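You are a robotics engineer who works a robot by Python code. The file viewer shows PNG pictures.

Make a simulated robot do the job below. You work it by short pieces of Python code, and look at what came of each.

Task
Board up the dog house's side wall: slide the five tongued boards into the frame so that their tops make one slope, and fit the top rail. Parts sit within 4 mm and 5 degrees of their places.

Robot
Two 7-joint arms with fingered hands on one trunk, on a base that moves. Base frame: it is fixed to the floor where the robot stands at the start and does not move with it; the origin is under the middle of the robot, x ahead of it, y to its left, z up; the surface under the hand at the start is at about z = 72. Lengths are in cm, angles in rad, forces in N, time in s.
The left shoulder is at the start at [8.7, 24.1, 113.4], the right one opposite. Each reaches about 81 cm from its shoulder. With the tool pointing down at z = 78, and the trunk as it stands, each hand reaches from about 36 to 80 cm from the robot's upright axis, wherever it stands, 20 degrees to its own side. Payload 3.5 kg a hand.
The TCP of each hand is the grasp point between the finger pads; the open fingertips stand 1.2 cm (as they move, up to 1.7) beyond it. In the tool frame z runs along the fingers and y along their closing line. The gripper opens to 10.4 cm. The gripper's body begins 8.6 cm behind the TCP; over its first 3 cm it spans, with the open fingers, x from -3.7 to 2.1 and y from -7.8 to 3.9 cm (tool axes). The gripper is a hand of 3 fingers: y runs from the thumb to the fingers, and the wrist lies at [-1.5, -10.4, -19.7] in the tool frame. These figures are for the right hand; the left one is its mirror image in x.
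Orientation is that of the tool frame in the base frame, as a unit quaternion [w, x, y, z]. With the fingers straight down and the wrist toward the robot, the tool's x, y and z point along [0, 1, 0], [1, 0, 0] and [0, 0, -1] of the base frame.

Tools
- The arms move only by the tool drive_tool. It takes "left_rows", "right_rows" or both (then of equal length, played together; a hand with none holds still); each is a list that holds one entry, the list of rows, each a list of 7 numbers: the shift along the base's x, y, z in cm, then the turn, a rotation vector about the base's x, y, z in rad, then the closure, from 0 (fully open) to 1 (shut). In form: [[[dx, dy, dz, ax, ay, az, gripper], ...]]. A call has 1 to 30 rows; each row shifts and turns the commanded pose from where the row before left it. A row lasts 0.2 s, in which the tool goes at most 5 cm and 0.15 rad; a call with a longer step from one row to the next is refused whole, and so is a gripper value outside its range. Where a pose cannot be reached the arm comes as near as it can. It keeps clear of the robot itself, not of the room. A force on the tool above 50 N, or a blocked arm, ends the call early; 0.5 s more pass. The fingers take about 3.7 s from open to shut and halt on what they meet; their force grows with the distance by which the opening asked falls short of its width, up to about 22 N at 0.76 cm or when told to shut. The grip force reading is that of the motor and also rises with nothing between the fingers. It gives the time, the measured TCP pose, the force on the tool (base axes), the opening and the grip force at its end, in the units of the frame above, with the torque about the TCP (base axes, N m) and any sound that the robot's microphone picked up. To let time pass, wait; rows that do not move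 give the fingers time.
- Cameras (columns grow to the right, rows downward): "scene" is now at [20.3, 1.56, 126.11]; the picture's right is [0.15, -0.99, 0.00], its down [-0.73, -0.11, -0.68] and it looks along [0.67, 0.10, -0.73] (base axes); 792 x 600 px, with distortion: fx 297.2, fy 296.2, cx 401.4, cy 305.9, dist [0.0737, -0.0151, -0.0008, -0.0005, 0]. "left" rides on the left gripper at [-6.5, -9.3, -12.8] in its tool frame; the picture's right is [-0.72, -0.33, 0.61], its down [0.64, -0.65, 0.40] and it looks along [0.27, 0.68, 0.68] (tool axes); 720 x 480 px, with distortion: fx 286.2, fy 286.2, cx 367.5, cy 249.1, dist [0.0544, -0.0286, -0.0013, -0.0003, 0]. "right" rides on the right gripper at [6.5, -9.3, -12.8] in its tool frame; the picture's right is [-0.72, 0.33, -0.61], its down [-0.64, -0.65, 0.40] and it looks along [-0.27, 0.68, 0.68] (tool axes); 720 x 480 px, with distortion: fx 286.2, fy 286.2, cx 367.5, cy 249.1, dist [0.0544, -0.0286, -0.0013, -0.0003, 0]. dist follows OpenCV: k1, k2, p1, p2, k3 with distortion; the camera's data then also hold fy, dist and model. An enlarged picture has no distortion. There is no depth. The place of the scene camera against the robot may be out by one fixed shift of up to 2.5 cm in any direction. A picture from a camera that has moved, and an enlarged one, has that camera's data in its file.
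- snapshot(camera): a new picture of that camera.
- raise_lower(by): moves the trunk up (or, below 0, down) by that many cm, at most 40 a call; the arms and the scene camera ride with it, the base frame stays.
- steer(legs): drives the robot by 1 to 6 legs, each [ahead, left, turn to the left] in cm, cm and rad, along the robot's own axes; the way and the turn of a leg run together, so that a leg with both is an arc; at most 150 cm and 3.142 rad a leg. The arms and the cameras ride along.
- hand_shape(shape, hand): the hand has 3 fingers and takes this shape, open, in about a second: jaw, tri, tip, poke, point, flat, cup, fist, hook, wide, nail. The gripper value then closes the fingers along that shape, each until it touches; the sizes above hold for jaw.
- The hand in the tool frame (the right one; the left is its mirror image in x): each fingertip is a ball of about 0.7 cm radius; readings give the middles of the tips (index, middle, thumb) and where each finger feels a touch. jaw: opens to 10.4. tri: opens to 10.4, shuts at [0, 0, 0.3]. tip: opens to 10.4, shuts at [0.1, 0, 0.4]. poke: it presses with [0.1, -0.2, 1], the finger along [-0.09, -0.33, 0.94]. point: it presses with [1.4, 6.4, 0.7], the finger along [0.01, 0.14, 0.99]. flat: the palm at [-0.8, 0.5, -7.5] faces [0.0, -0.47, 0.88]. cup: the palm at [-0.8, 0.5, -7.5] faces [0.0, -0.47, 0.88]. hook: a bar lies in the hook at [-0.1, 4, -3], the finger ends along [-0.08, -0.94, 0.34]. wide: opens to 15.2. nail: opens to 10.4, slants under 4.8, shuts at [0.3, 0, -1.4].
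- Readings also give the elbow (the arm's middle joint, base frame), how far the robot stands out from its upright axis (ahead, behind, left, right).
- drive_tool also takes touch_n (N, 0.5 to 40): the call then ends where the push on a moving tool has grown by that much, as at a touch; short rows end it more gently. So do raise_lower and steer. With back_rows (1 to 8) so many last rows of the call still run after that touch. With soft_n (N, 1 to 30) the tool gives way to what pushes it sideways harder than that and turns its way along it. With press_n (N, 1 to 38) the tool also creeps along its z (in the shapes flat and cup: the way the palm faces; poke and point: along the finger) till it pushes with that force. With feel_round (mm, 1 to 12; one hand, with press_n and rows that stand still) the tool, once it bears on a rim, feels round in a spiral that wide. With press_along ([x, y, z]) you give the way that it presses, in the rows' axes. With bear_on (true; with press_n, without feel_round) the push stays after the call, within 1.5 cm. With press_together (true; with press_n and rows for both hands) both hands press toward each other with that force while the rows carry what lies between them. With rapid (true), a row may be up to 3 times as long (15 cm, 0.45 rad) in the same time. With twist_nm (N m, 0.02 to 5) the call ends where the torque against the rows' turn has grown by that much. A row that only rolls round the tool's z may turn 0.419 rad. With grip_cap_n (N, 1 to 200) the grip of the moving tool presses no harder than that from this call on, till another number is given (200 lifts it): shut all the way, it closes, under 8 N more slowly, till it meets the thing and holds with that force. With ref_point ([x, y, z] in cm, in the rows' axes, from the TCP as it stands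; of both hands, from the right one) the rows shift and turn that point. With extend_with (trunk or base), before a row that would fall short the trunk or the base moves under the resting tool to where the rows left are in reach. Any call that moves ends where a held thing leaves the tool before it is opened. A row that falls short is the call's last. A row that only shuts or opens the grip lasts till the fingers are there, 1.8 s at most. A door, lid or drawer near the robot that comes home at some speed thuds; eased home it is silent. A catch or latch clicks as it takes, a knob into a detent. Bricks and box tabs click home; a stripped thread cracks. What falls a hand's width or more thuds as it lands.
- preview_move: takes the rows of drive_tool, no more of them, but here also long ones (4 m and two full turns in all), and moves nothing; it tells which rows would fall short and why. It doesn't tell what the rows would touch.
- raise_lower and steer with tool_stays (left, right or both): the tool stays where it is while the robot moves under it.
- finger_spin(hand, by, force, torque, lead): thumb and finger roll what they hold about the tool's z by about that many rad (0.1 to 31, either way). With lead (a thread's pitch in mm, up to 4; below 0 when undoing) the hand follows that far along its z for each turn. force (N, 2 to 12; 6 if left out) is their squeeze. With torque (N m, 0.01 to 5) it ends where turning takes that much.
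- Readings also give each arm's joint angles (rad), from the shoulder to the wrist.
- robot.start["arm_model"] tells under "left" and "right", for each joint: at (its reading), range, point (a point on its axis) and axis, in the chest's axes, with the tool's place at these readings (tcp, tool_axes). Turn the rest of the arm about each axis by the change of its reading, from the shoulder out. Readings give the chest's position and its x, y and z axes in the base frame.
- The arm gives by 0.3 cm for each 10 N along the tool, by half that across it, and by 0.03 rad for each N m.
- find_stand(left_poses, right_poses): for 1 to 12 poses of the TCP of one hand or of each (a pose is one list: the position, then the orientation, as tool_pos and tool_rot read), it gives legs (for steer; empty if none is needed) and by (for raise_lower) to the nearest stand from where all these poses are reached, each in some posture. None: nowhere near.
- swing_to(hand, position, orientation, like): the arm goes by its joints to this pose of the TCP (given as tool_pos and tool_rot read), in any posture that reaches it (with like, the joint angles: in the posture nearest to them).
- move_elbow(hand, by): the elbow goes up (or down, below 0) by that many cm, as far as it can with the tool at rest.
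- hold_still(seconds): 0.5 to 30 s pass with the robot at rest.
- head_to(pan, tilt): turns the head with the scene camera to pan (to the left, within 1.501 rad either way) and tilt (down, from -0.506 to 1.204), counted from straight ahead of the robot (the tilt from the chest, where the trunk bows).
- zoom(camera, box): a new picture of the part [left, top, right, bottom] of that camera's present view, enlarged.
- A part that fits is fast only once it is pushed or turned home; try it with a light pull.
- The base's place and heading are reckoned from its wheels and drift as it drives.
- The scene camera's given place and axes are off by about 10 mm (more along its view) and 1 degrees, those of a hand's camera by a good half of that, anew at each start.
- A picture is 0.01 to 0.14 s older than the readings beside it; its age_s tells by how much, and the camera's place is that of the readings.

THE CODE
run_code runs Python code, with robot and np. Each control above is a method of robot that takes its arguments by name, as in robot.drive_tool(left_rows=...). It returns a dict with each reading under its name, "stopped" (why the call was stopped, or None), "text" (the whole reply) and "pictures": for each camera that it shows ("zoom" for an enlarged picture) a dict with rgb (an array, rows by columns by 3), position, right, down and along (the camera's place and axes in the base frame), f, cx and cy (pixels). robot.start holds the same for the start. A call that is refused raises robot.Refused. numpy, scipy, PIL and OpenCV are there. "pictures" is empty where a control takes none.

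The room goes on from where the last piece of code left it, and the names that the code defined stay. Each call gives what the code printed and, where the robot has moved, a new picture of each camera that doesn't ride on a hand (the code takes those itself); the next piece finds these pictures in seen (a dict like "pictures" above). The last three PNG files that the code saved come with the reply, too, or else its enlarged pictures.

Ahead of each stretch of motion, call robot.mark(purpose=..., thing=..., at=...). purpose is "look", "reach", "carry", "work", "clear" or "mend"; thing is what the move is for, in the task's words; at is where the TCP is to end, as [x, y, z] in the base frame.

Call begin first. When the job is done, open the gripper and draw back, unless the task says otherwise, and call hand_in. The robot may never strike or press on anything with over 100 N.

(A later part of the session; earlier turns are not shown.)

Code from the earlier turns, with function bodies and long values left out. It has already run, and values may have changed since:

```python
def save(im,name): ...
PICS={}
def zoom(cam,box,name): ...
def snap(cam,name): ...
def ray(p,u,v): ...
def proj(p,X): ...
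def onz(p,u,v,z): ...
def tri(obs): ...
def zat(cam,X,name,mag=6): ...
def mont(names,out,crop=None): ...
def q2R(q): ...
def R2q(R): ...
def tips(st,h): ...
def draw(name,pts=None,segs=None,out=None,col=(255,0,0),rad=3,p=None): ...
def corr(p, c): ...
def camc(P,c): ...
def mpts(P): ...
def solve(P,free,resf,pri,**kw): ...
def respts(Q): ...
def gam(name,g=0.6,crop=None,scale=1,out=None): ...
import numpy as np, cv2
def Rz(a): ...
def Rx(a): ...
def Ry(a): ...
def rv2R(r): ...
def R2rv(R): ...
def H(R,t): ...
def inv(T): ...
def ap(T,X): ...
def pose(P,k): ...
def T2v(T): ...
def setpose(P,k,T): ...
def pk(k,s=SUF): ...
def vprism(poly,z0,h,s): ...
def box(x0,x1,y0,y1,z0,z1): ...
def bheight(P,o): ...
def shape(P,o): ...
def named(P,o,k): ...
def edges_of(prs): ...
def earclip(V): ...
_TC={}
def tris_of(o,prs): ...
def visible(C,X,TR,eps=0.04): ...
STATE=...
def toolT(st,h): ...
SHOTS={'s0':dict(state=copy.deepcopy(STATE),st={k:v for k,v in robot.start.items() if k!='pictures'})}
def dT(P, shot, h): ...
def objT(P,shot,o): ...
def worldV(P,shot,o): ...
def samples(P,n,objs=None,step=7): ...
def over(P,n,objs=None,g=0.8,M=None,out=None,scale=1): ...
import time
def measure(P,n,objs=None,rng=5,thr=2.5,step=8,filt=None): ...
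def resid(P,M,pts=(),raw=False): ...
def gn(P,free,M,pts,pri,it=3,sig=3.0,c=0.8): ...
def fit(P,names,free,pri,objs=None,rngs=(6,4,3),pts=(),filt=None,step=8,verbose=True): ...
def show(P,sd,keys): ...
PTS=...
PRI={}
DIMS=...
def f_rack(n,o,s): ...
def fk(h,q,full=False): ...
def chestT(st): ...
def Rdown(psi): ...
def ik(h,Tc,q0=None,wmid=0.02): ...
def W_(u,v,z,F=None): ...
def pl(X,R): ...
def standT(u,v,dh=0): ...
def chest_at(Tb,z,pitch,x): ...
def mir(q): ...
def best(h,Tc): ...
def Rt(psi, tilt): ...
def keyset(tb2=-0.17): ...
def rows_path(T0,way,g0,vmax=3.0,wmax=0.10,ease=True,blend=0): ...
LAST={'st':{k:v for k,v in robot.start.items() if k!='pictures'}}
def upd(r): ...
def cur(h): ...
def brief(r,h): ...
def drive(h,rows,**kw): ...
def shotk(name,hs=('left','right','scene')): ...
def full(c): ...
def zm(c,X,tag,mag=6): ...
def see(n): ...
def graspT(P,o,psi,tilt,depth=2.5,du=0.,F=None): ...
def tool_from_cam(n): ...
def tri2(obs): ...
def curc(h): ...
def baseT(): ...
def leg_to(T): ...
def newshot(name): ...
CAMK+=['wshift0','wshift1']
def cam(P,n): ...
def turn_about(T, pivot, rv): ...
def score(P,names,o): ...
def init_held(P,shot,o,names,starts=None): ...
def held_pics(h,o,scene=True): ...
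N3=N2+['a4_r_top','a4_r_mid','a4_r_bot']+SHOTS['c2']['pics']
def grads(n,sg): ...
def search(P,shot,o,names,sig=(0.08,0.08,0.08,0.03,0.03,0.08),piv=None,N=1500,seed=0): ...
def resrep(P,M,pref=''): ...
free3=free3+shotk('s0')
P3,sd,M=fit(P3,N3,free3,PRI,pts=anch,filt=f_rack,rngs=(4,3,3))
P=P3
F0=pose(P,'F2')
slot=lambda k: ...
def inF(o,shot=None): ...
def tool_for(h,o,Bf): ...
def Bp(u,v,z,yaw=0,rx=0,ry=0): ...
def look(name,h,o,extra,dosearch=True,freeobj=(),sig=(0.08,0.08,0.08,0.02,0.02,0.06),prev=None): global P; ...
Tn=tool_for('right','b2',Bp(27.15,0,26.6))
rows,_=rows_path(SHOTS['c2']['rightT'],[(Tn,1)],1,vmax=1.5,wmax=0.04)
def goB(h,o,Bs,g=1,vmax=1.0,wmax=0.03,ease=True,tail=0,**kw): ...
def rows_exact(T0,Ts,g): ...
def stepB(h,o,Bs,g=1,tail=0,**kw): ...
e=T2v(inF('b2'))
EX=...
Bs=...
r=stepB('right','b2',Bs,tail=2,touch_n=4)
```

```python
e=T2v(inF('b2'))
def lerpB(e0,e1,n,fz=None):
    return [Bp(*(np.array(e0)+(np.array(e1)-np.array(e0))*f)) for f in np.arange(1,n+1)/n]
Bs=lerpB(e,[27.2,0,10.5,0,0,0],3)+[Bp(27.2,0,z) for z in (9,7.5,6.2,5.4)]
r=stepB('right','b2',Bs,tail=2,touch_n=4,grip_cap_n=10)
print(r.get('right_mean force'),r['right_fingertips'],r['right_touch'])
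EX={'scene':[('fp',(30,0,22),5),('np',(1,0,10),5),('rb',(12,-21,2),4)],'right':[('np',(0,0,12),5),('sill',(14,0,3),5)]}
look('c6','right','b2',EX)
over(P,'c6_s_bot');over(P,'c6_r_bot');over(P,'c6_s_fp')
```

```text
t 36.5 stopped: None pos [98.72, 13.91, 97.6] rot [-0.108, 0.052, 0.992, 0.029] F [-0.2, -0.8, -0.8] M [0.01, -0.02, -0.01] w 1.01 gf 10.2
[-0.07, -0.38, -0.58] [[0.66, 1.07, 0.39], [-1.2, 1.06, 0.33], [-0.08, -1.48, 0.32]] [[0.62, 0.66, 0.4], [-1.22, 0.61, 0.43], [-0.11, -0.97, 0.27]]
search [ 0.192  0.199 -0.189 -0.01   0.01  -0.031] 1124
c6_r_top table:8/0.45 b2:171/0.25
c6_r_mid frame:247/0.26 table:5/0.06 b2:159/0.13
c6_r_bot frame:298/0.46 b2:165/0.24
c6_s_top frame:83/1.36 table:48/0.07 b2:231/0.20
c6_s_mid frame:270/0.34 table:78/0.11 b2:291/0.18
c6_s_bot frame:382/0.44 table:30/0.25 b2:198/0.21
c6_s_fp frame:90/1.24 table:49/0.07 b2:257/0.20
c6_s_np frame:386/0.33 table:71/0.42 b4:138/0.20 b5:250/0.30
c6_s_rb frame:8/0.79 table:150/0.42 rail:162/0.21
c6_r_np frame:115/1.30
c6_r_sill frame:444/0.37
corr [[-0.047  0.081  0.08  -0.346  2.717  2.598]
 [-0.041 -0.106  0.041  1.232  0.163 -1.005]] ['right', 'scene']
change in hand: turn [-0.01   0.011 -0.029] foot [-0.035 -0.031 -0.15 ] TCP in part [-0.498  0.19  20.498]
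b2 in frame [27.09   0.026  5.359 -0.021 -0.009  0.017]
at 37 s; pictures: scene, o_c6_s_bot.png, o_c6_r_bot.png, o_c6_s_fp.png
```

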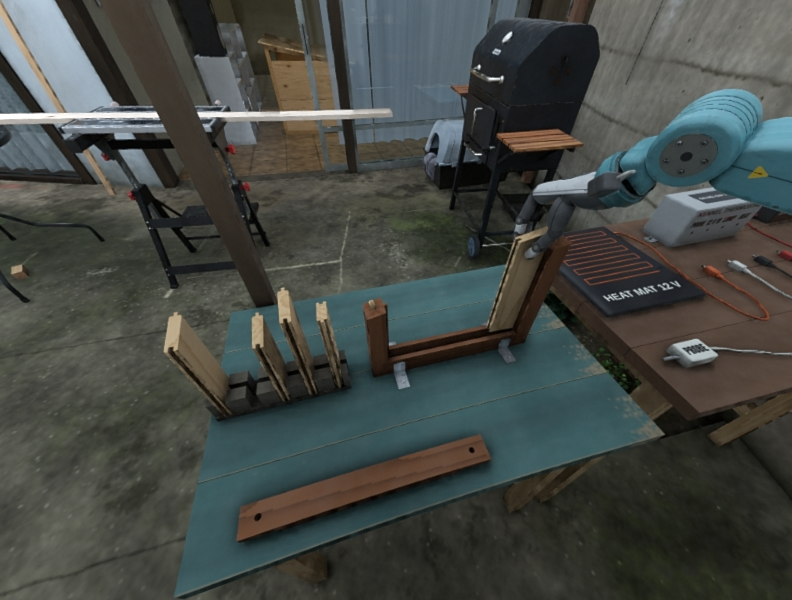

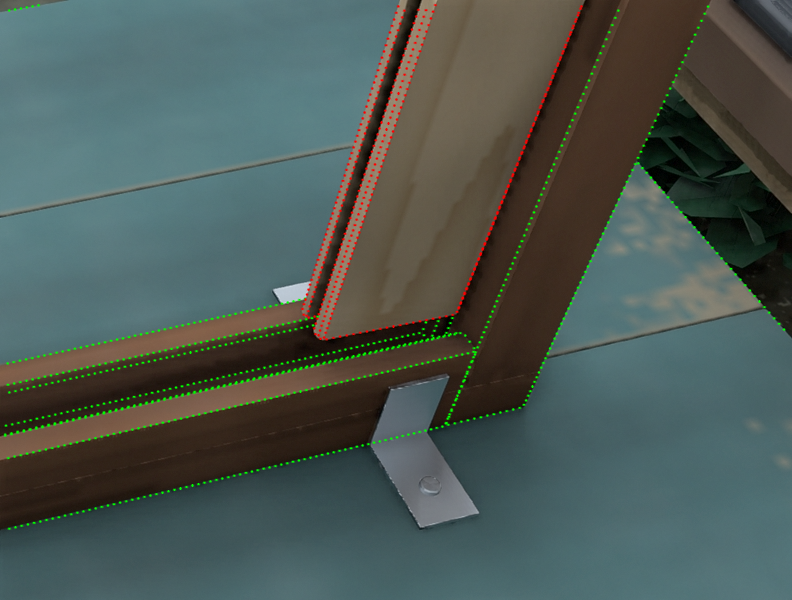

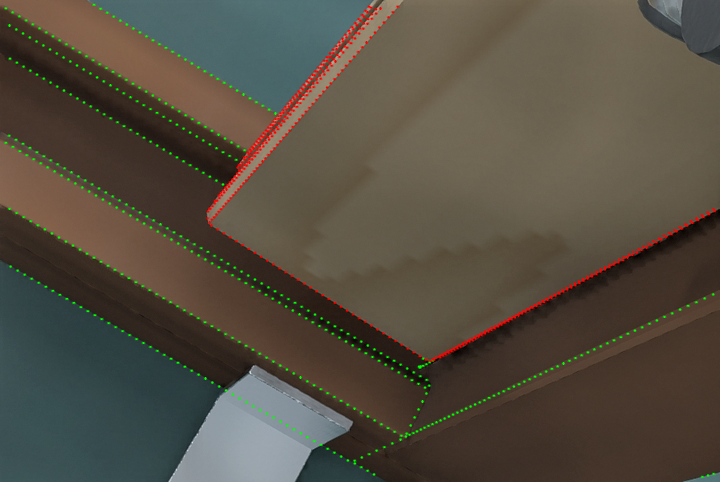

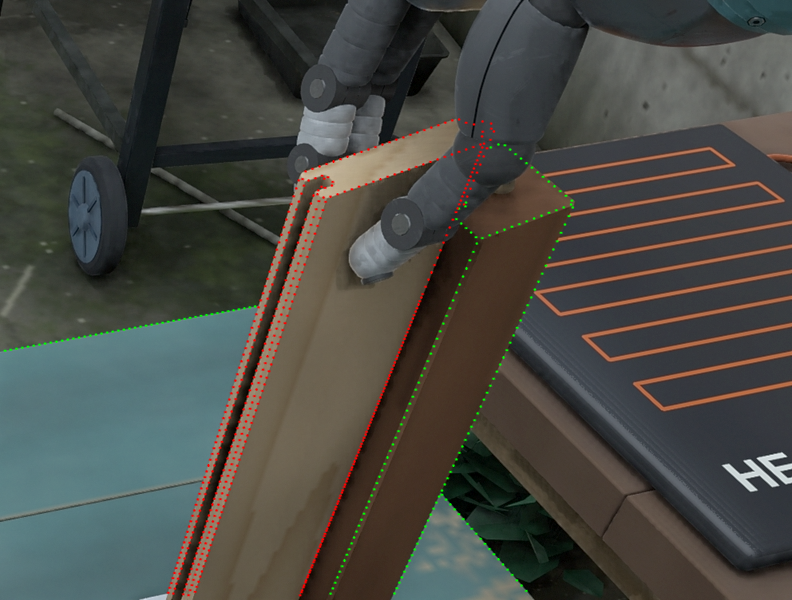

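```python
_shape=shape
def shape(P,o):
    out=_shape(P,o)
    if o=='frame':
        a,b,tt,tl,L,s,gw,gd,c=P['pa']/2,P['pb']/2,P['ptt']/2,P['ptl'],P['L'],P['s'],P['pgw']/2,P['pgd'],P['pc'];a2=P['pa2']/2
        out[0]=vprism([(-a+c,-b),(a-c,-b),(a,-b+c),(a,-tt),(a+tl,-tt),(a+tl,tt),(a,tt),(a,b-c),(a-c,b),(-a+c,b),(-a,b-c),(-a,-b+c)],0,P['hn'],s)
        a=a2
        out[1]=vprism([(L-a+c,-b),(L+a-c,-b),(L+a,-b+c),(L+a,b-c),(L+a-c,b),(L-a+c,b),(L-a,b-c),(L-a,gw),(L-a+gd,gw),(L-a+gd,-gw),(L-a,-gw),(L-a,-b+c)],0,P['hn'],s)
        out[2][10:,0]=L-a2
    return out
_TC.pop('frame');P['pc']=0.17;P['pa']=3.4;P['pa2']=3.4;P['pb']=4.0;DIMS+=['pc','pa2','rcl2']
NG=N3+SHOTS['c3']['pics']+SHOTS['c4']['pics']+SHOTS['c5']['pics']
freeG=free3+['pc','pa2']+sum([shotk(s,['right','scene'])+pk(s+'.b2') for s in ('c3','c4','c5')],[])
t=time.time()
P3,sd,M=fit(P,NG,freeG,PRI,pts=PTS,filt=f_rack,rngs=(4,3,2.5),step=10);print(time.time()-t)
show(P3,sd,DIMS);show(P3,sd,CAMK);show(P3,sd,pk('F2'))
P=P3;F0=pose(P,'F2');fy=P['F2.yaw']
for s in ('c3','c4','c5'): print(s,T2v(inF('b2',s)))
resrep(P,M,'c5')
def relook(name,o,cams=('right','scene'),extra=()):
    global P
    names=SHOTS[name]['pics'];stat=[x for x,(par,k) in SHOTS[name]['state']['obj'].items() if par=='F']
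    P,sd,M=fit(P,names,shotk(name,cams),PRI,objs=stat,rngs=(10,7,5,3),filt=f_rack,verbose=False)
    P=search(P,name,o,[n for n in names if n[-3:] in('top','mid','bot')],sig=(0.08,0.08,0.08,0.01,0.01,0.03))
    P,sd,M=fit(P,names,shotk(name,cams)+pk(f'{name}.{o}')+list(extra),PRI,rngs=(4,3,3),filt=f_rack,verbose=False)
    resrep(P,M);print('corr',np.array([P[k] for k in shotk(name,cams)]).reshape(-1,6)*[1,1,1,1000,1000,1000]);print(o,T2v(inF(o,name)))
    setpose(P,STATE['obj'][o][1],pose(P,f'{name}.{o}'))
relook('c6','b2')
over(P,'c6_r_np');over(P,'c6_r_bot');over(P,'c3_r_bot')
```

```text
rng 4 n 34676 med 0.183
rng 3 n 35933 med 0.183
rng 2.5 n 36525 med 0.183
31.639438152313232
pa=3.402±0.008, pb=4.003±0.007, L=31.820±0.039, hn=18.311±0.026, s=0.250±0.000, ptl=0.586±0.009, ptt=0.486±0.009, pgw=0.614±0.008, pgd=0.715±0.019, sb=3.993±0.007, cw=1.739±0.009, hf=2.235±0.023, hc=4.405±0.013, cc=0.186±0.005, cv=0.203±0.022, dh=1.913±0.051, dx=0.001±0.039, dx2=0.315±0.085, W=5.611±0.007, T=1.603±0.003, ch=0.148±0.002, tt=0.497±0.005, tl=0.587±0.003, gw=0.620±0.004, gd=0.701±0.006, H0=17.110±0.056, dH=1.418±0.014, rL=38.114±0.049, rW=3.992±0.007, rt=1.269±0.023, rcl=13.761±0.060, rH=2.286±0.019, rh1=16.569±0.048, rh2=16.564±0.034, tL=77.728±0.095, tW=52.026±0.063, tT=2.646±0.024, pc=0.149±0.004, pa2=3.401±0.009, rcl2=13.397±0.163
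scene0=0.402±0.094, scene1=0.350±0.449, scene2=-0.563±0.543, scene3=0.016±0.001, scene4=-0.000±0.001, scene5=-0.003±0.001, left0=-0.518±0.128, left1=0.094±0.105, left2=-0.030±0.129, left3=-0.005±0.001, left4=-0.006±0.001, left5=0.002±0.001, right0=0.014±0.114, right1=-0.153±0.111, right2=0.665±0.125, right3=-0.004±0.001, right4=-0.002±0.001, right5=-0.008±0.001, sshift0=-0.001±0.020, sshift1=-0.002±0.020, sshift2=-0.095±0.695, wshift0=0.146±0.057, wshift1=1.138±0.070
F2.x=72.093±0.086, F2.y=16.977±0.094, F2.z=71.839±0.144, F2.yaw=-0.131±0.001, F2.rx=0.000±0.000, F2.ry=0.000±0.000
c3 [27.243 -0.012 26.575 -0.006 -0.003 -0.005]
c4 [26.81  -0.039 24.289 -0.005 -0.004  0.012]
c5 [27.059 -0.255 15.107  0.062 -0.011 -0.002]
c5_r_top frame:3/0.37 table:12/0.13 b2:149/0.12
c5_r_mid frame:204/0.17 table:17/0.20 b2:149/0.13
c5_r_bot frame:308/0.20 b2:160/0.14
c5_s_top frame:36/0.25 b2:213/0.15
c5_s_mid frame:99/0.21 table:31/0.07 b2:299/0.14
c5_s_bot frame:361/0.11 table:65/0.25 b2:203/0.21
c5_s_fp frame:374/0.15 table:67/0.10 b2:167/0.14
c5_s_np frame:332/0.11 table:56/0.31 b4:109/0.12 b5:218/0.19
c5_s_rb frame:5/0.49 table:123/0.11 rail:129/0.09
c5_r_np frame:251/0.18
c5_r_sill frame:407/0.18
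search [ 0.045  0.001  0.046  0.002 -0.     0.001] 1215
c6_r_top table:8/0.19 b2:171/0.16
c6_r_mid frame:283/0.20 table:5/0.34 b2:172/0.16
c6_r_bot frame:345/0.30 b2:171/0.10
c6_s_top frame:120/0.13 table:48/0.04 b2:223/0.18
c6_s_mid frame:329/0.15 table:78/0.08 b2:283/0.16
c6_s_bot frame:392/0.19 table:30/0.11 b2:198/0.20
c6_s_fp frame:137/0.13 table:50/0.05 b2:251/0.18
c6_s_np frame:387/0.10 table:70/0.25 b4:138/0.10 b5:251/0.23
c6_s_rb frame:8/0.59 table:150/0.13 rail:162/0.10
c6_r_np frame:142/0.24
c6_r_sill frame:441/0.28
corr [[-0.168  0.057  0.003 -0.531  1.072  3.013]
 [-0.006 -0.022  0.007  0.297 -0.031  0.274]]
b2 [27.016  0.014  5.369 -0.02  -0.006  0.014]
at 37 s; pictures: o_c6_r_np.png, o_c6_r_bot.png, o_c3_r_bot.png
```

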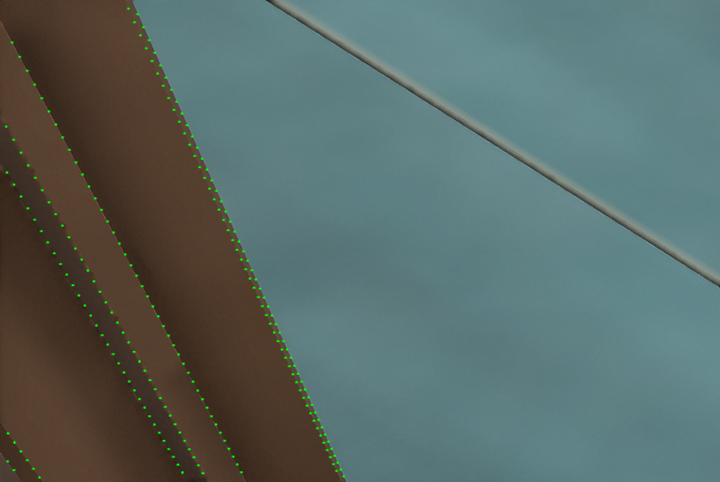

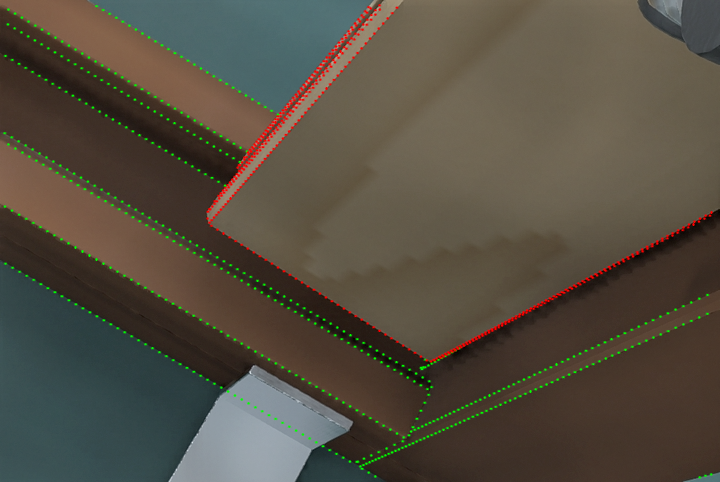

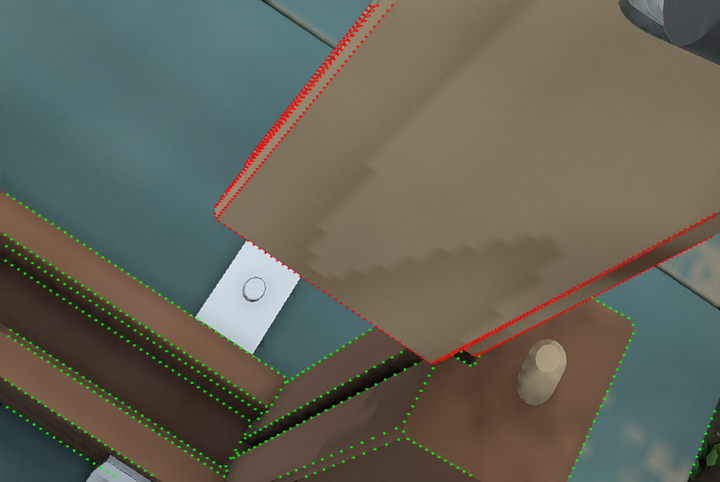

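```python
e=T2v(inF('b2'))
Bs=lerpB(e,[27.29,0,4.6,0,0,0],3)+[Bp(27.29,0,z) for z in (4.2,3.8,3.3,2.85,2.5)]
r=stepB('right','b2',Bs,tail=2,touch_n=4)
print(r.get('right_mean force'),r['right_fingertips'],r['right_touch'])
look('c7','right','b2',EX)
over(P,'c7_s_bot');over(P,'c7_r_bot');over(P,'c7_s_fp')
```

```text
t 38.7 stopped: None pos [98.65, 13.65, 94.77] rot [-0.102, 0.045, 0.993, 0.031] F [-0.1, -0.2, -1.3] M [0.03, 0.0, 0.02] w 0.92 gf 10.4
[-0.7, -0.05, -0.39] [[0.66, 1.07, 0.39], [-1.07, 1.14, 0.43], [-0.03, -1.63, 0.24]] [[0.6, 0.63, 0.4], [-1.1, 0.47, 0.27], [-0.14, -0.94, 0.39]]
search [ 0.007 -0.062 -0.039  0.001 -0.002  0.008] 1008
c7_r_top frame:1/1.11 table:10/1.34 b2:173/0.14
c7_r_mid frame:316/0.23 table:10/0.14 b2:158/0.18
c7_r_bot frame:353/0.34 b2:157/0.12
c7_s_top frame:151/0.15 table:63/0.06 b2:252/0.17
c7_s_mid frame:357/0.11 table:85/0.17 b2:279/0.16
c7_s_bot frame:369/0.18 table:20/0.09 b2:220/0.16
c7_s_fp frame:131/0.16 table:49/0.04 b2:231/0.18
c7_s_np frame:388/0.10 table:69/0.28 b4:130/0.10 b5:252/0.20
c7_s_rb frame:5/0.57 table:154/0.13 rail:160/0.10
c7_r_np frame:119/0.18
c7_r_sill frame:426/0.31
corr [[ 0.053 -0.034  0.006  0.518 -0.414  1.034]
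 [-0.005 -0.025  0.014  0.149 -0.048  0.319]] ['right', 'scene']
change in hand: turn [ 0.001 -0.002  0.006] foot [ 0.063 -0.045 -0.035] TCP in part [-0.56   0.259 20.469]
b2 in frame [27.311 -0.052  2.438  0.002  0.     0.001]
at 39 s; pictures: scene, o_c7_s_bot.png, o_c7_r_bot.png, o_c7_s_fp.png
```

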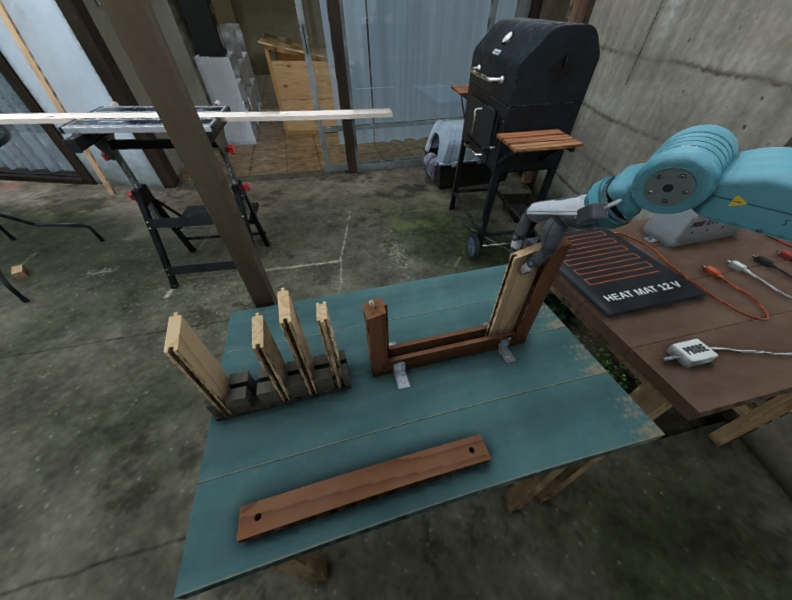

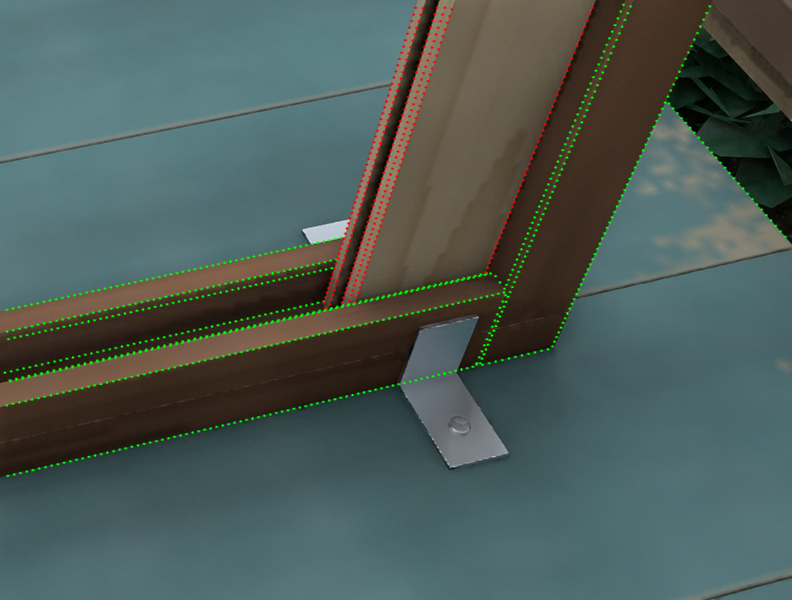

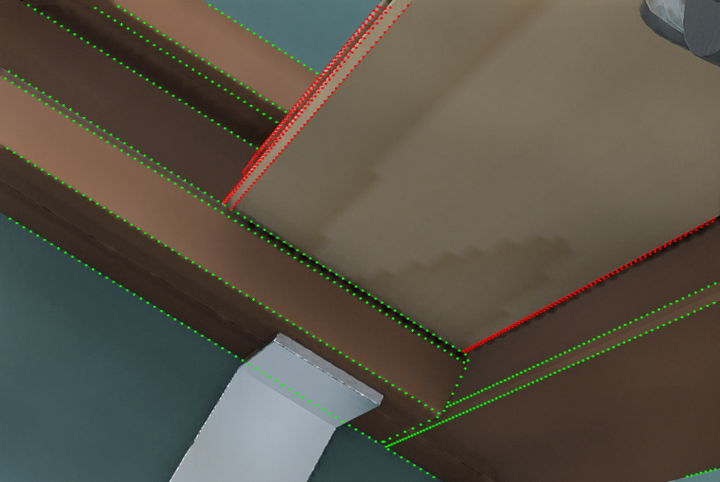

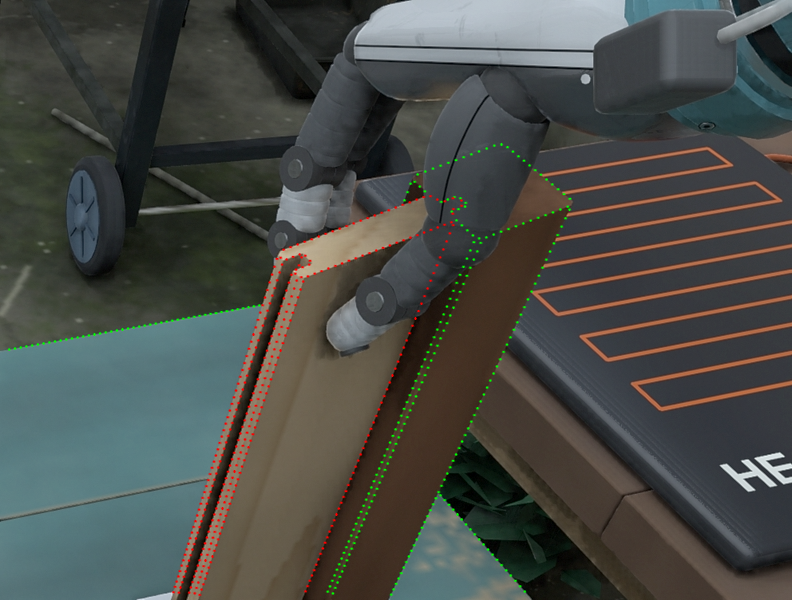

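```python
e=T2v(inF('b2'))
r=stepB('right','b2',[Bp(e[0],e[1]+0.02,z,*e[3:]) for z in (2.32,2.22,2.12,2.04)],tail=2,touch_n=3)
print(r.get('right_mean force'))
T0=curc('right')
setpose(P,'b2s',Bp(27.3,0,2.24));STATE['obj']['b2']=('F','b2s')
def grasp_pose(o,psi,tilt,depth=3.0,du=0.0):
    G=graspT(P,o,psi,tilt,depth,du);G[:3,3]+=0.25*G[:3,1];return G
G=grasp_pose('b4',fy+np.pi,0.15)
A=G.copy();A[2,3]+=7
U=T0.copy();U[2,3]+=7.5;U[:3,3]-=0.8*F0[:3,0]
robot.mark(purpose='clear',thing='tallest tongued board',at=[float(x) for x in U[:3,3]])
r=drive('right',[[0,0,0,0,0,0,0.58]])
rows,_=rows_path(T0,[(U,0.58),(A,0.58)],0.58,vmax=3.2,wmax=0.11,blend=2.5)
pv=robot.preview_move(right_rows=[rows])['text'];print(len(rows),pv)
if 'every row' in pv and r['right_gripper_width']>3:
    robot.mark(purpose='reach',thing='second tallest tongued board',at=[float(x) for x in G[:3,3]])
    r=drive('right',rows+[[0,0,0,0,0,0,0.58]]);print(r['right_joint angles'],r['right_elbow'])
    look('d1','right',None,{'scene':[('fp',(28,0,22),5),('fb',(27,0,8),5),('np',(1,0,10),5),('rb',(12,-21,2),4)],'right':[('b4',(-13,0,20),4),('b1',(-28,0,15),5),('np',(0,0,15),4),('b5',(-8,0,10),4)]},freeobj=['b2'])
    over(P,full('right'));over(P,'d1_s_fp')
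```

```text
t 40.3 stopped: stopped in row 5 (right hand): the force on the tool changed by as much as was asked; the commanded pose now lies on the row's line, as far along as the tool got pos [98.75, 13.75, 94.5] rot [-0.102, 0.045, 0.993, 0.031] F [0.0, -0.7, 0.7] M [0.0, 0.04, 0.01] w 0.92 gf 10.0
None
t 41.7 stopped: None pos [98.74, 13.75, 94.47] rot [-0.102, 0.045, 0.993, 0.031] F [0.3, -0.3, 0.1] M [0.0, 0.01, 0.02] w 4.26 gf 0.0
19 right hand would fall short: row 12, 13, 14, 15, 16, 17, 18, 19 (row 12: joint 7 at its end (1 is at the shoulder); short by 0.8 cm and 0.052 rad; another posture of the arm reaches the last pose; with extend_with the robot looks for a place from which the rows are in reach)
right fingertips at the last pose, as now bent (base frame): [[55.6, 18.3, 97.9], [55.9, 20.0, 98.2], [61.5, 18.2, 98.1]]
at 42 s; pictures: scene
```

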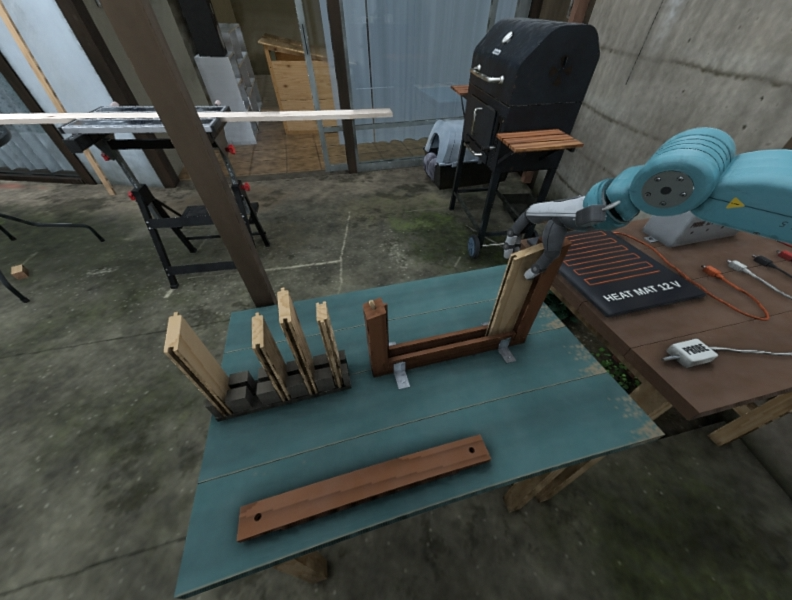

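```python
st=LAST['st'];C=chestT(st);qr=np.array(st['right_joint angles']);print(qr)
flip=lambda q:np.array([*q[:4],q[4]+np.pi*(1 if q[4]<0 else -1),-q[5],q[6]+np.pi*(1 if q[6]<0 else -1)])
def ks(tl):
  return [(W_(-13.5,0,26.6),Rt(fy+np.pi,tl),'b4hi'),(W_(-13.5,0,19.6),Rt(fy+np.pi,tl),'b4'),(W_(slot(3),0,43.5),Rt(fy+np.pi/2,tl),'s3hi'),(W_(slot(3),0,20.6),Rt(fy+np.pi/2,tl),'s3'),
      (W_(-28.6,0,18.2),Rt(fy+np.pi,tl),'b1'),(W_(-28.6,0,27),Rt(fy+np.pi,tl),'b1hi'),(W_(-18.6,0,15.4),Rt(fy+np.pi,tl),'b3'),(W_(slot(0),0,35),Rt(fy+np.pi/2,tl),'s0hi'),(W_(slot(0),0,16.4),Rt(fy+np.pi/2,tl),'s0'),
      (W_(-5.3,-20.9,1.5),Rt(fy+np.pi/2,0),'rail'),(W_(16,0,23),Rt(fy+np.pi/2,0.245),'railon'),(W_(-8.5,0,16.8),Rt(fy,0),'Rb5')]
for X,R,nm in ks(0.15):
    for lab,s in (('same',qr),('flip',flip(qr))):
        q,e,m=ik('right',inv(C)@H(R,X),s);T,pts=fk('right',q,True);print(nm,lab,q,round(e,2),round(m,2),'elbow',ap(inv(F0)@C,pts[3]))
```

```text
[ 1.66   1.337 -1.471  1.84  -1.801  0.88  -2.508]
b4hi same [ 2.269  0.251 -2.142  1.762 -1.57   0.379 -3.002] 8.56 0.0 elbow [ 20.282 -20.121  54.635]
b4hi flip [ 1.704  0.239 -1.311  1.302  1.651 -1.162 -0.569] 0.0 0.64 elbow [ 19.487 -16.992  40.533]
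b4 same [ 2.246  0.13  -2.37   1.7   -1.57   0.133 -3.002] 7.0 0.0 elbow [ 17.015 -19.375  53.733]
b4 flip [ 1.552  0.244 -1.312  1.314  1.539 -1.09  -0.604] 0.0 0.65 elbow [ 19.634 -17.498  36.009]
s3hi same [ 2.376  0.927 -1.679  1.691 -1.705  1.536 -2.432] 0.0 0.47 elbow [ 37.813 -29.583  53.016]
s3hi flip [ 2.356  0.928 -1.651  1.691  1.426 -1.549  0.708] 0.0 0.46 elbow [ 37.825 -29.414  52.732]
s3 same [ 1.85   1.073 -1.72   1.971 -2.184  1.233 -2.132] 0.0 0.54 elbow [ 40.549 -29.455  42.571]
s3 flip [ 1.68   1.076 -1.511  1.971  0.922 -1.304  0.956] 0.0 0.54 elbow [ 40.599 -29.531  40.304]
b1 same [ 2.007 -0.16  -2.107  1.306 -1.57   0.378 -3.002] 7.63 0.0 elbow [  7.825 -18.442  47.243]
b1 flip [ 1.663 -0.317 -1.511  0.613  1.753 -0.952 -0.765] 0.01 0.08 elbow [  2.98  -19.786  38.955]
b1hi same [ 2.078 -0.082 -1.892  1.37  -1.571  0.583 -3.002] 8.79 0.0 elbow [  9.907 -18.602  49.95 ]
b1hi flip [ 1.845 -0.327 -1.49   0.591  1.864 -1.069 -0.733] 0.01 0.07 elbow [  2.726 -19.911  44.053]
b3 same [ 2.108  0.    -2.333  1.531 -1.57   0.157 -3.002] 6.33 0.0 elbow [ 12.995 -18.106  49.897]
b3 flip [ 1.518  0.083 -1.387  1.139  1.515 -0.991 -0.629] 0.0 0.48 elbow [ 14.734 -17.552  34.732]
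s0hi same [ 2.266  0.542 -1.778  1.781 -1.794  1.456 -1.927] 0.0 0.55 elbow [ 28.351 -22.528  54.187]
s0hi flip [ 2.251  0.545 -1.758  1.78   1.337 -1.47   1.211] 0.0 0.54 elbow [ 28.408 -22.384  53.846]
s0 same [ 1.864  0.55  -1.877  1.867 -2.241  1.335 -1.684] 0.0 0.62 elbow [ 28.537 -19.588  43.433]
s0 flip [ 1.751  0.573 -1.737  1.867  0.844 -1.416  1.389] 0.0 0.59 elbow [ 29.084 -19.786  40.76 ]
rail same [ 1.617  0.103 -2.269  2.165 -2.613  1.557 -0.737] 0.0 0.25 elbow [ 15.961 -17.399  35.328]
rail flip [ 1.281  0.304 -1.96   2.165  0.312 -1.727  2.029] 0.0 0.28 elbow [ 21.651 -21.143  26.885]
railon same [ 1.987  0.86  -1.818  1.976 -2.155  1.385 -1.993] 0.0 0.54 elbow [ 36.328 -25.071  45.688]
railon flip [ 1.905  0.871 -1.716  1.975  0.958 -1.433  1.116] 0.0 0.54 elbow [ 36.516 -25.011  44.191]
Rb5 same [ 1.763 -0.393 -1.938  0.515 -1.649  1.903 -0.696] 0.02 0.01 elbow [  1.118 -20.646  40.509]
Rb5 flip [ 1.759 -0.392 -1.927  0.514  1.481 -1.907  2.445] 0.02 0.01 elbow [  1.127 -20.643  40.453]
at 42 s; pictures: none, as the robot has not moved
```

```python
G=grasp_pose('b4',fy+np.pi,0.15);A=G.copy();A[2,3]+=7.5
U=T0.copy();U[2,3]+=9;U[:3,3]-=0.8*F0[:3,0]
qU,_,_=ik('right',inv(C)@U,qr);qA,_,_=ik('right',inv(C)@A,flip(qr));print(qU,qA)
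body=np.array([[0,0,1.2],[0,3.7,1],[0,-3.7,1],[6.5,-9.3,-12.8],[0,4,-8]])
for f in np.linspace(0,1,11):
    T,pts=fk('right',qU+(qA-qU)*f,True);X=ap(inv(F0)@C@T,body);print(round(f,1),'tcp',X[0].round(1),'minz',X[:,2].min().round(1),'cam',X[3].round(1),'wrist',ap(inv(F0)@C,pts[5]).round(1))
```

```text
[ 1.904  1.293 -1.457  1.812 -1.671  1.108 -2.525] [ 1.716  0.235 -1.314  1.309  1.655 -1.164 -0.554]
0.0 tcp [25.6  0.2 30.5] minz 30.5 cam [22.5 -9.9 45.1] wrist [ 31.8 -11.   50.1]
0.1 tcp [13.7  1.2 35.5] minz 35.5 cam [18.4 -7.9 50.3] wrist [29.1 -8.8 50.2]
0.2 tcp [ 5.4  1.9 43.3] minz 42.7 cam [16.9 -5.1 55.3] wrist [26.1 -6.8 50.1]
0.3 tcp [ 1.3  3.9 51.5] minz 48.1 cam [17.2 -1.2 58.1] wrist [22.9 -5.1 50. ]
0.4 tcp [ 0.6  8.  57.3] minz 49.4 cam [17.9  3.3 57.7] wrist [19.4 -3.6 49.7]
0.5 tcp [ 1.4 13.5 58.6] minz 49.0 cam [17.6  7.  53.9] wrist [15.9 -2.5 49.4]
0.6 tcp [ 1.7 18.5 54.7] minz 46.8 cam [15.2  8.6 48.1] wrist [12.2 -1.6 48.9]
0.7 tcp [-0.1 20.7 46.9] minz 42.1 cam [10.8  7.1 42.1] wrist [ 8.4 -1.1 48.5]
0.8 tcp [-4.1 18.3 37.6] minz 37.0 cam [ 5.3  2.8 38. ] wrist [ 4.5 -1.  47.9]
0.9 tcp [-9.2 10.9 29.8] minz 29.8 cam [-0.1 -3.  36.9] wrist [ 0.6 -1.2 47.4]
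1.0 tcp [-13.8  -0.1  25.9] minz 25.9 cam [-4.5 -8.6 38.8] wrist [-3.4 -1.7 46.8]
at 42 s; pictures: none, as the robot has not moved
```

```python
U1=T0.copy();U1[2,3]+=7;U1[:3,3]-=0.8*F0[:3,0]
U2=H(Rt(fy+np.pi/2+0.25,0.0),W_(18,0,34))
rows,_=rows_path(T0,[(U1,0.58),(U2,0.58)],0.58,vmax=3.0,wmax=0.11,blend=2)
pv=robot.preview_move(right_rows=[rows])['text'];print(len(rows),pv)
assert 'every row' in pv
robot.mark(purpose='clear',thing='tallest tongued board',at=[float(x) for x in U2[:3,3]])
r=drive('right',rows)
A=G.copy();A[2,3]+=11.5
qA,_,_=ik('right',inv(C)@A,flip(qr));print(qA,r['right_joint angles'])
robot.mark(purpose='reach',thing='second tallest tongued board',at=[float(x) for x in G[:3,3]])
try:
    r=upd(robot.swing_to(hand='right',position=[float(x) for x in A[:3,3]],orientation=[float(x) for x in R2q(A[:3,:3])],like=[float(x) for x in qA]));brief(r,'right');print(r['right_joint angles'],r['chest position'])
except robot.Refused as ex: print('refused',ex)
```

```text
8 every row is in reach
right fingertips at the last pose, as now bent (base frame): [[89.1, 17.5, 105.3], [90.8, 17.6, 105.3], [90.4, 11.7, 105.4]]
t 43.7 stopped: None pos [90.0, 14.53, 105.85] rot [0.0, -0.06, 0.998, 0.002] F [-0.3, 0.7, -0.1] M [-0.04, 0.0, -0.01] w 4.31 gf 0.1
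[ 1.802  0.221 -1.307  1.269  1.721 -1.211 -0.552] [1.922, 1.052, -1.377, 1.845, -1.759, 1.326, -2.548]
t 48.4 stopped: None pos [58.33, 18.56, 102.9] rot [0.057, -0.657, 0.75, 0.049] F [0.2, 0.1, -0.3] M [0.01, -0.02, 0.03] w 4.31 gf 0.0
[1.82, 0.223, -1.342, 1.271, 1.744, -1.187, -0.552] [57.6, -31.28, 113.73]
at 48 s; pictures: scene
```

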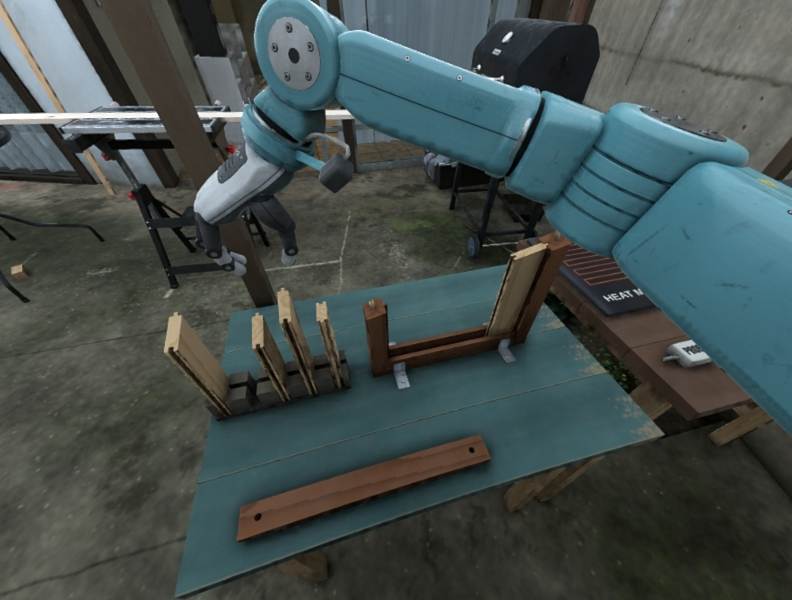

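```python
look('d1','right',None,{'scene':[('fp',(28,0,22),5),('fb',(27,0,8),5),('np',(1,0,10),5),('rb',(12,-21,2),4),('b1',(-25,0,14),4)],'right':[('b4',(-13,0,20),4),('b1',(-28,0,15),5),('np',(0,0,15),4),('b5',(-8,0,8),4),('c2',(-30,22,0),5)],'left':[('b1',(-28,0,14),4),('b3',(-17,0,13),4)]},freeobj=['b2'])
over(P,full('right'));over(P,'d1_s_fp');over(P,'d1_r_b4')
def true_tool(h,s=None):
    s=s or LAST['shot'];return dT(P,s,h)@SHOTS[s][h+'T']
print(T2v(inv(G)@true_tool('right')))
```

```text
not in view right np
d1_s_fp frame:157/0.15 table:57/0.05 b2:274/0.14
d1_s_fb frame:385/0.14 table:84/0.08 b2:257/0.18
d1_s_np frame:411/0.11 table:70/0.19 b4:131/0.12 b5:248/0.18
d1_s_rb frame:7/0.53 table:153/0.15 rail:161/0.12
d1_s_b1 table:70/0.33 b1:234/0.19 b3:211/0.13 b4:236/0.12 b5:58/0.18
d1_r_b4 table:44/0.16 b3:172/0.17 b4:260/0.22 b5:52/0.31
d1_r_b1 table:24/0.47 b1:344/0.20 b3:72/0.20
d1_r_b5 b4:34/0.27 b5:198/0.28
d1_r_c2 table:66/0.26 b3:57/0.23 b4:76/0.18
d1_l_b1 table:120/0.23 b1:244/0.21 b3:76/0.16
d1_l_b3 table:19/0.15 b1:70/0.18 b3:150/0.23 b4:156/0.29 b5:33/0.34
corr [[ 0.01  -0.043  0.011  0.5    0.052  0.449]
 [-0.113 -0.14   0.03  -0.481  2.999  1.912]
 [ 0.037 -0.08   0.079 -0.895 -0.045 -0.626]] ['scene', 'right', 'left']
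b2 in frame [27.322 -0.02   2.254  0.003  0.002 -0.001]
[ -1.6     0.128 -11.458   0.002   0.     -0.003]
at 48 s; pictures: o_d1_right.png, o_d1_s_fp.png, o_d1_r_b4.png
```

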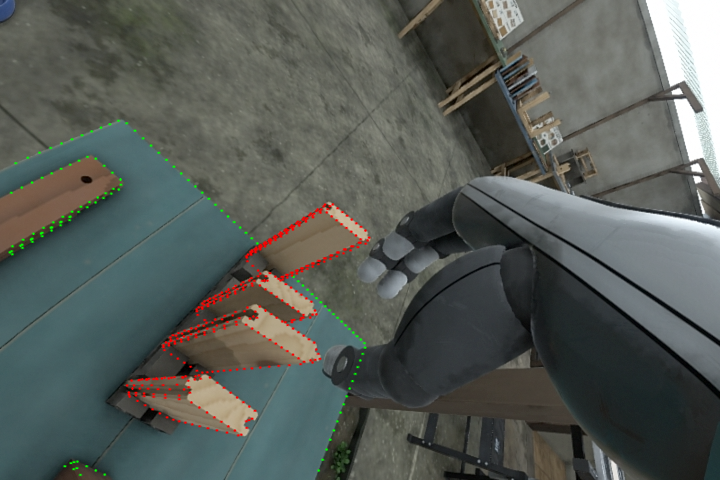

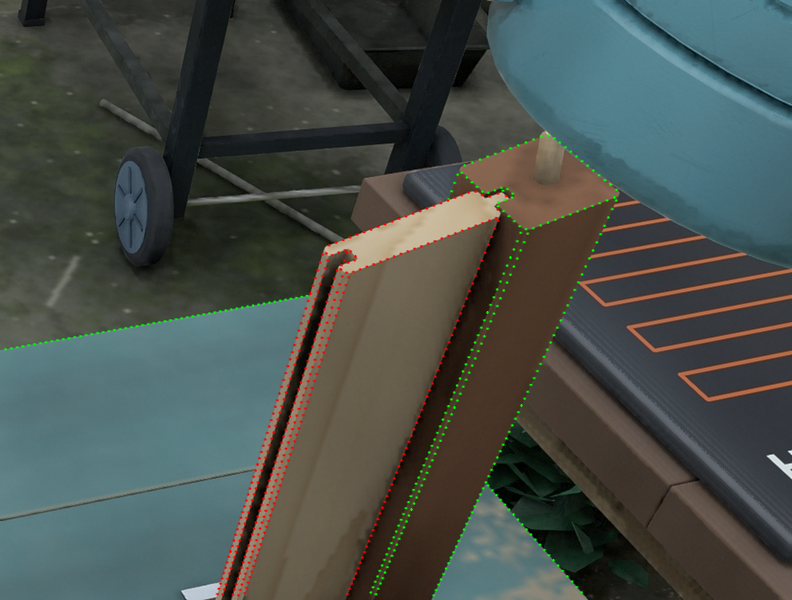

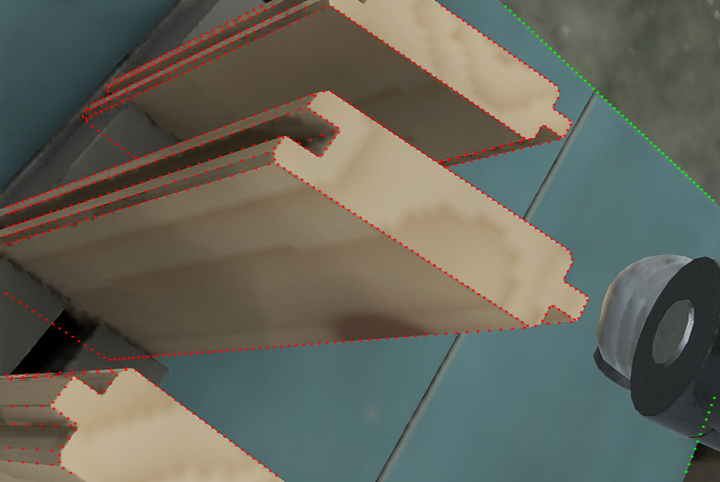

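```python
G=grasp_pose('b4',fy+np.pi,0.15,depth=2.6)
Tt=true_tool('right');G1=G.copy();G1[2,3]+=4.5
rows,_=rows_path(Tt,[(G1,0.66),(G,0.70)],0.58,vmax=2.5)
robot.mark(purpose='reach',thing='second tallest tongued board',at=[float(x) for x in G[:3,3]])
r=drive('right',rows+[[0,0,0,0,0,0,0.72]]+[[0,0,0,0,0,0,1.0]]*3,grip_cap_n=10);print(r['right_fingertips'],r['right_touch'],r.get('right_mean force'))
def attach(h,o):
    setpose(P,o+'g',inv(dT(P,LAST['shot'],h)@curc(h))@objT(P,LAST['shot'],o));STATE['obj'][o]=(h,o+'g');print('TCP in part',inv(pose(P,o+'g'))[:3,3])
attach('right','b4')
look('d2','right','b4',{'scene':[('np',(1,0,10),5),('rb',(12,-21,2),4)],'right':[('b1',(-28,0,15),5),('ra',(-20,-21,2),5)]},sig=(0.08,0.08,0.08,0.01,0.01,0.03))
over(P,'d2_s_top');over(P,'d2_r_top')
```

```text
t 52.1 stopped: None pos [58.5, 18.57, 91.87] rot [0.055, -0.656, 0.751, 0.048] F [0.6, 0.5, 0.4] M [-0.04, -0.01, -0.02] w 1.04 gf 9.6
[[0.45, 1.09, 0.39], [-1.14, 1.22, 0.35], [0.11, -1.51, 0.34]] [[0.42, 0.61, 0.34], [-1.19, 0.64, 0.5], [0.06, -1.03, 0.31]] [-0.05, 0.09, 0.22]
TCP in part [ 0.013  0.258 18.775]
search [ 0.078  0.038  0.09  -0.001 -0.     0.006] 1133
d2_r_top table:1/0.86 b3:82/0.32 b4:224/0.32 b5:17/0.18
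d2_r_mid table:9/0.38 b3:133/0.30 b4:334/0.23 b5:179/0.26
d2_r_bot b4:325/0.24 b5:206/0.48
d2_s_top frame:84/0.07 table:96/0.30 b1:18/0.16 b3:191/0.15 b4:271/0.12 b5:225/0.18
d2_s_mid frame:106/0.13 table:89/0.32 b1:34/0.09 b3:257/0.17 b4:310/0.10 b5:233/0.19
d2_s_bot frame:86/0.10 b3:296/0.17 b4:324/0.11 b5:227/0.20
d2_s_np frame:414/0.13 table:68/0.08 b4:131/0.11 b5:229/0.19
d2_s_rb frame:5/0.60 table:154/0.16 rail:161/0.12
d2_r_b1 b1:312/0.22 b3:125/0.32
d2_r_ra table:18/1.14 rail:145/0.40
corr [[-0.088 -0.201 -0.052 -0.263  0.453  1.547]
 [ 0.004 -0.041  0.009  0.529  0.067  0.433]] ['right', 'scene']
change in hand: turn [-0.001  0.     0.004] foot [0.079 0.021 0.09 ] TCP in part [-0.071  0.222 18.685]
b4 in frame [-13.46   -0.25    1.251   1.574  -0.003  -0.   ]
at 52 s; pictures: scene, o_d2_s_top.png, o_d2_r_top.png
```

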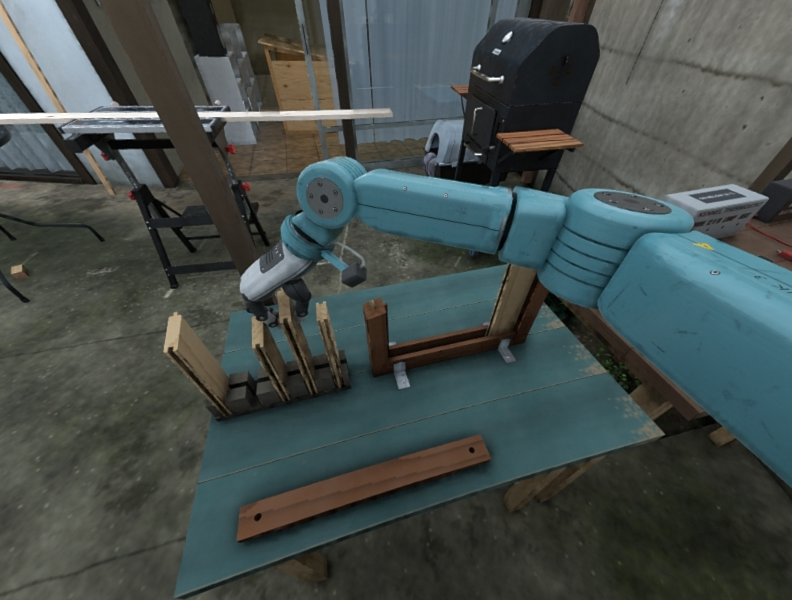

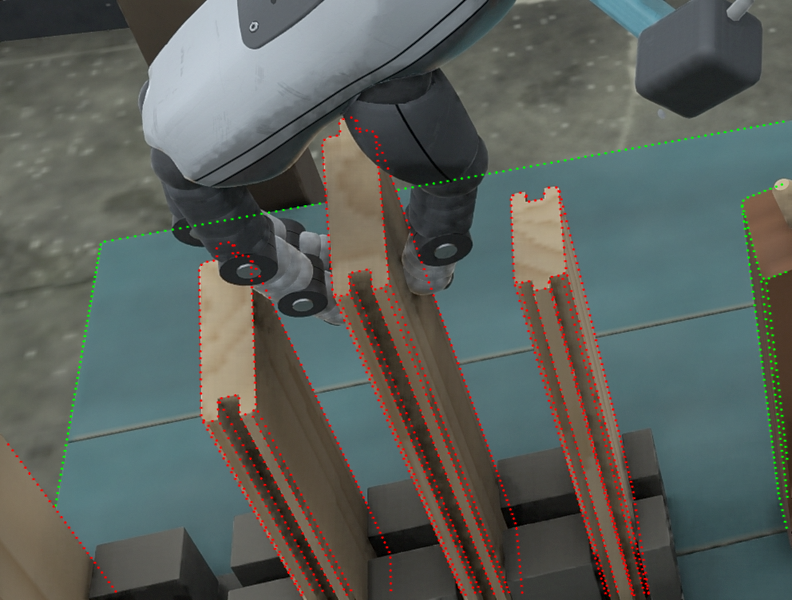

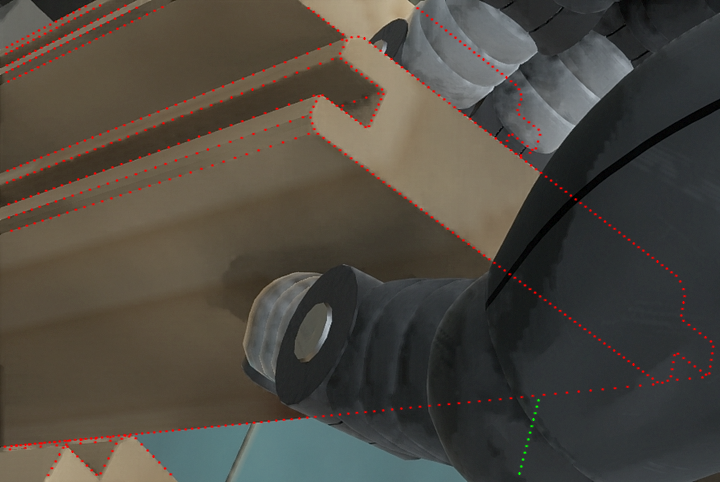

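```python
def carry(h,o,Bs,thing,vmax=3.2,wmax=0.11,blend=3.0,tail=3):
    way=[(tool_for(h,o,B),1) for B in Bs]
    rows,poses=rows_path(SHOTS[LAST['shot']][h+'T'],way,1,vmax=vmax,wmax=wmax,blend=blend)
    # clearance of the part against the other parts, by the model
    s=LAST['shot'];g=inv(SHOTS[s][h+'T'])@objT(P,s,o)
    def cloud(V,x):
        E=edges_of(shape(P,x));return np.vstack([np.linspace(V[i],V[j],max(2,int(np.linalg.norm(V[i]-V[j])/0.4))) for i,j in E])
    from scipy.spatial import cKDTree
    tree=cKDTree(np.vstack([cloud(worldV(P,s,x),x) for x in STATE['obj'] if x not in(o,'table')]+[ap(F0,named(P,'frame',k))[None] for k in('nd','fd')]))
    me=cloud(np.vstack(shape(P,o)),o);print('clearance',[round(float(tree.query(ap(T@g,me))[0].min()),1) for T in poses])
    pv=robot.preview_move(**{h+'_rows':[rows]})['text'];print(len(rows),pv.split('\n')[0])
    assert 'every row' in pv
    def run():
        robot.mark(purpose='carry',thing=thing,at=[float(x) for x in way[-1][0][:3,3]])
        r=drive(h,rows+[[0,0,0,0,0,0,1]]*min(tail,30-len(rows)));print(r[h+'_fingertips'],r.get(h+'_touch'),r[h+'_joint angles']);return r
    return run
e=T2v(inF('b4'))
run=carry('right','b4',[Bp(e[0],e[1],24.0,*e[3:]),Bp(-7,0,25.5,e[3]-0.2),Bp(21.3,0,25.3)],'second tallest tongued board')
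```

```text
clearance [3.3, 3.3, 3.3, 3.3, 3.3, 3.3, 3.3, 3.7, 4.2, 4.6, 5.1, 5.6, 5.3, 5.3, 5.7, 6.5, 7.2, 8.2, 9.1, 6.8, 4.5, 2.4, 1.1, 0.9]
24 every row is in reach
at 52 s; pictures: scene
```

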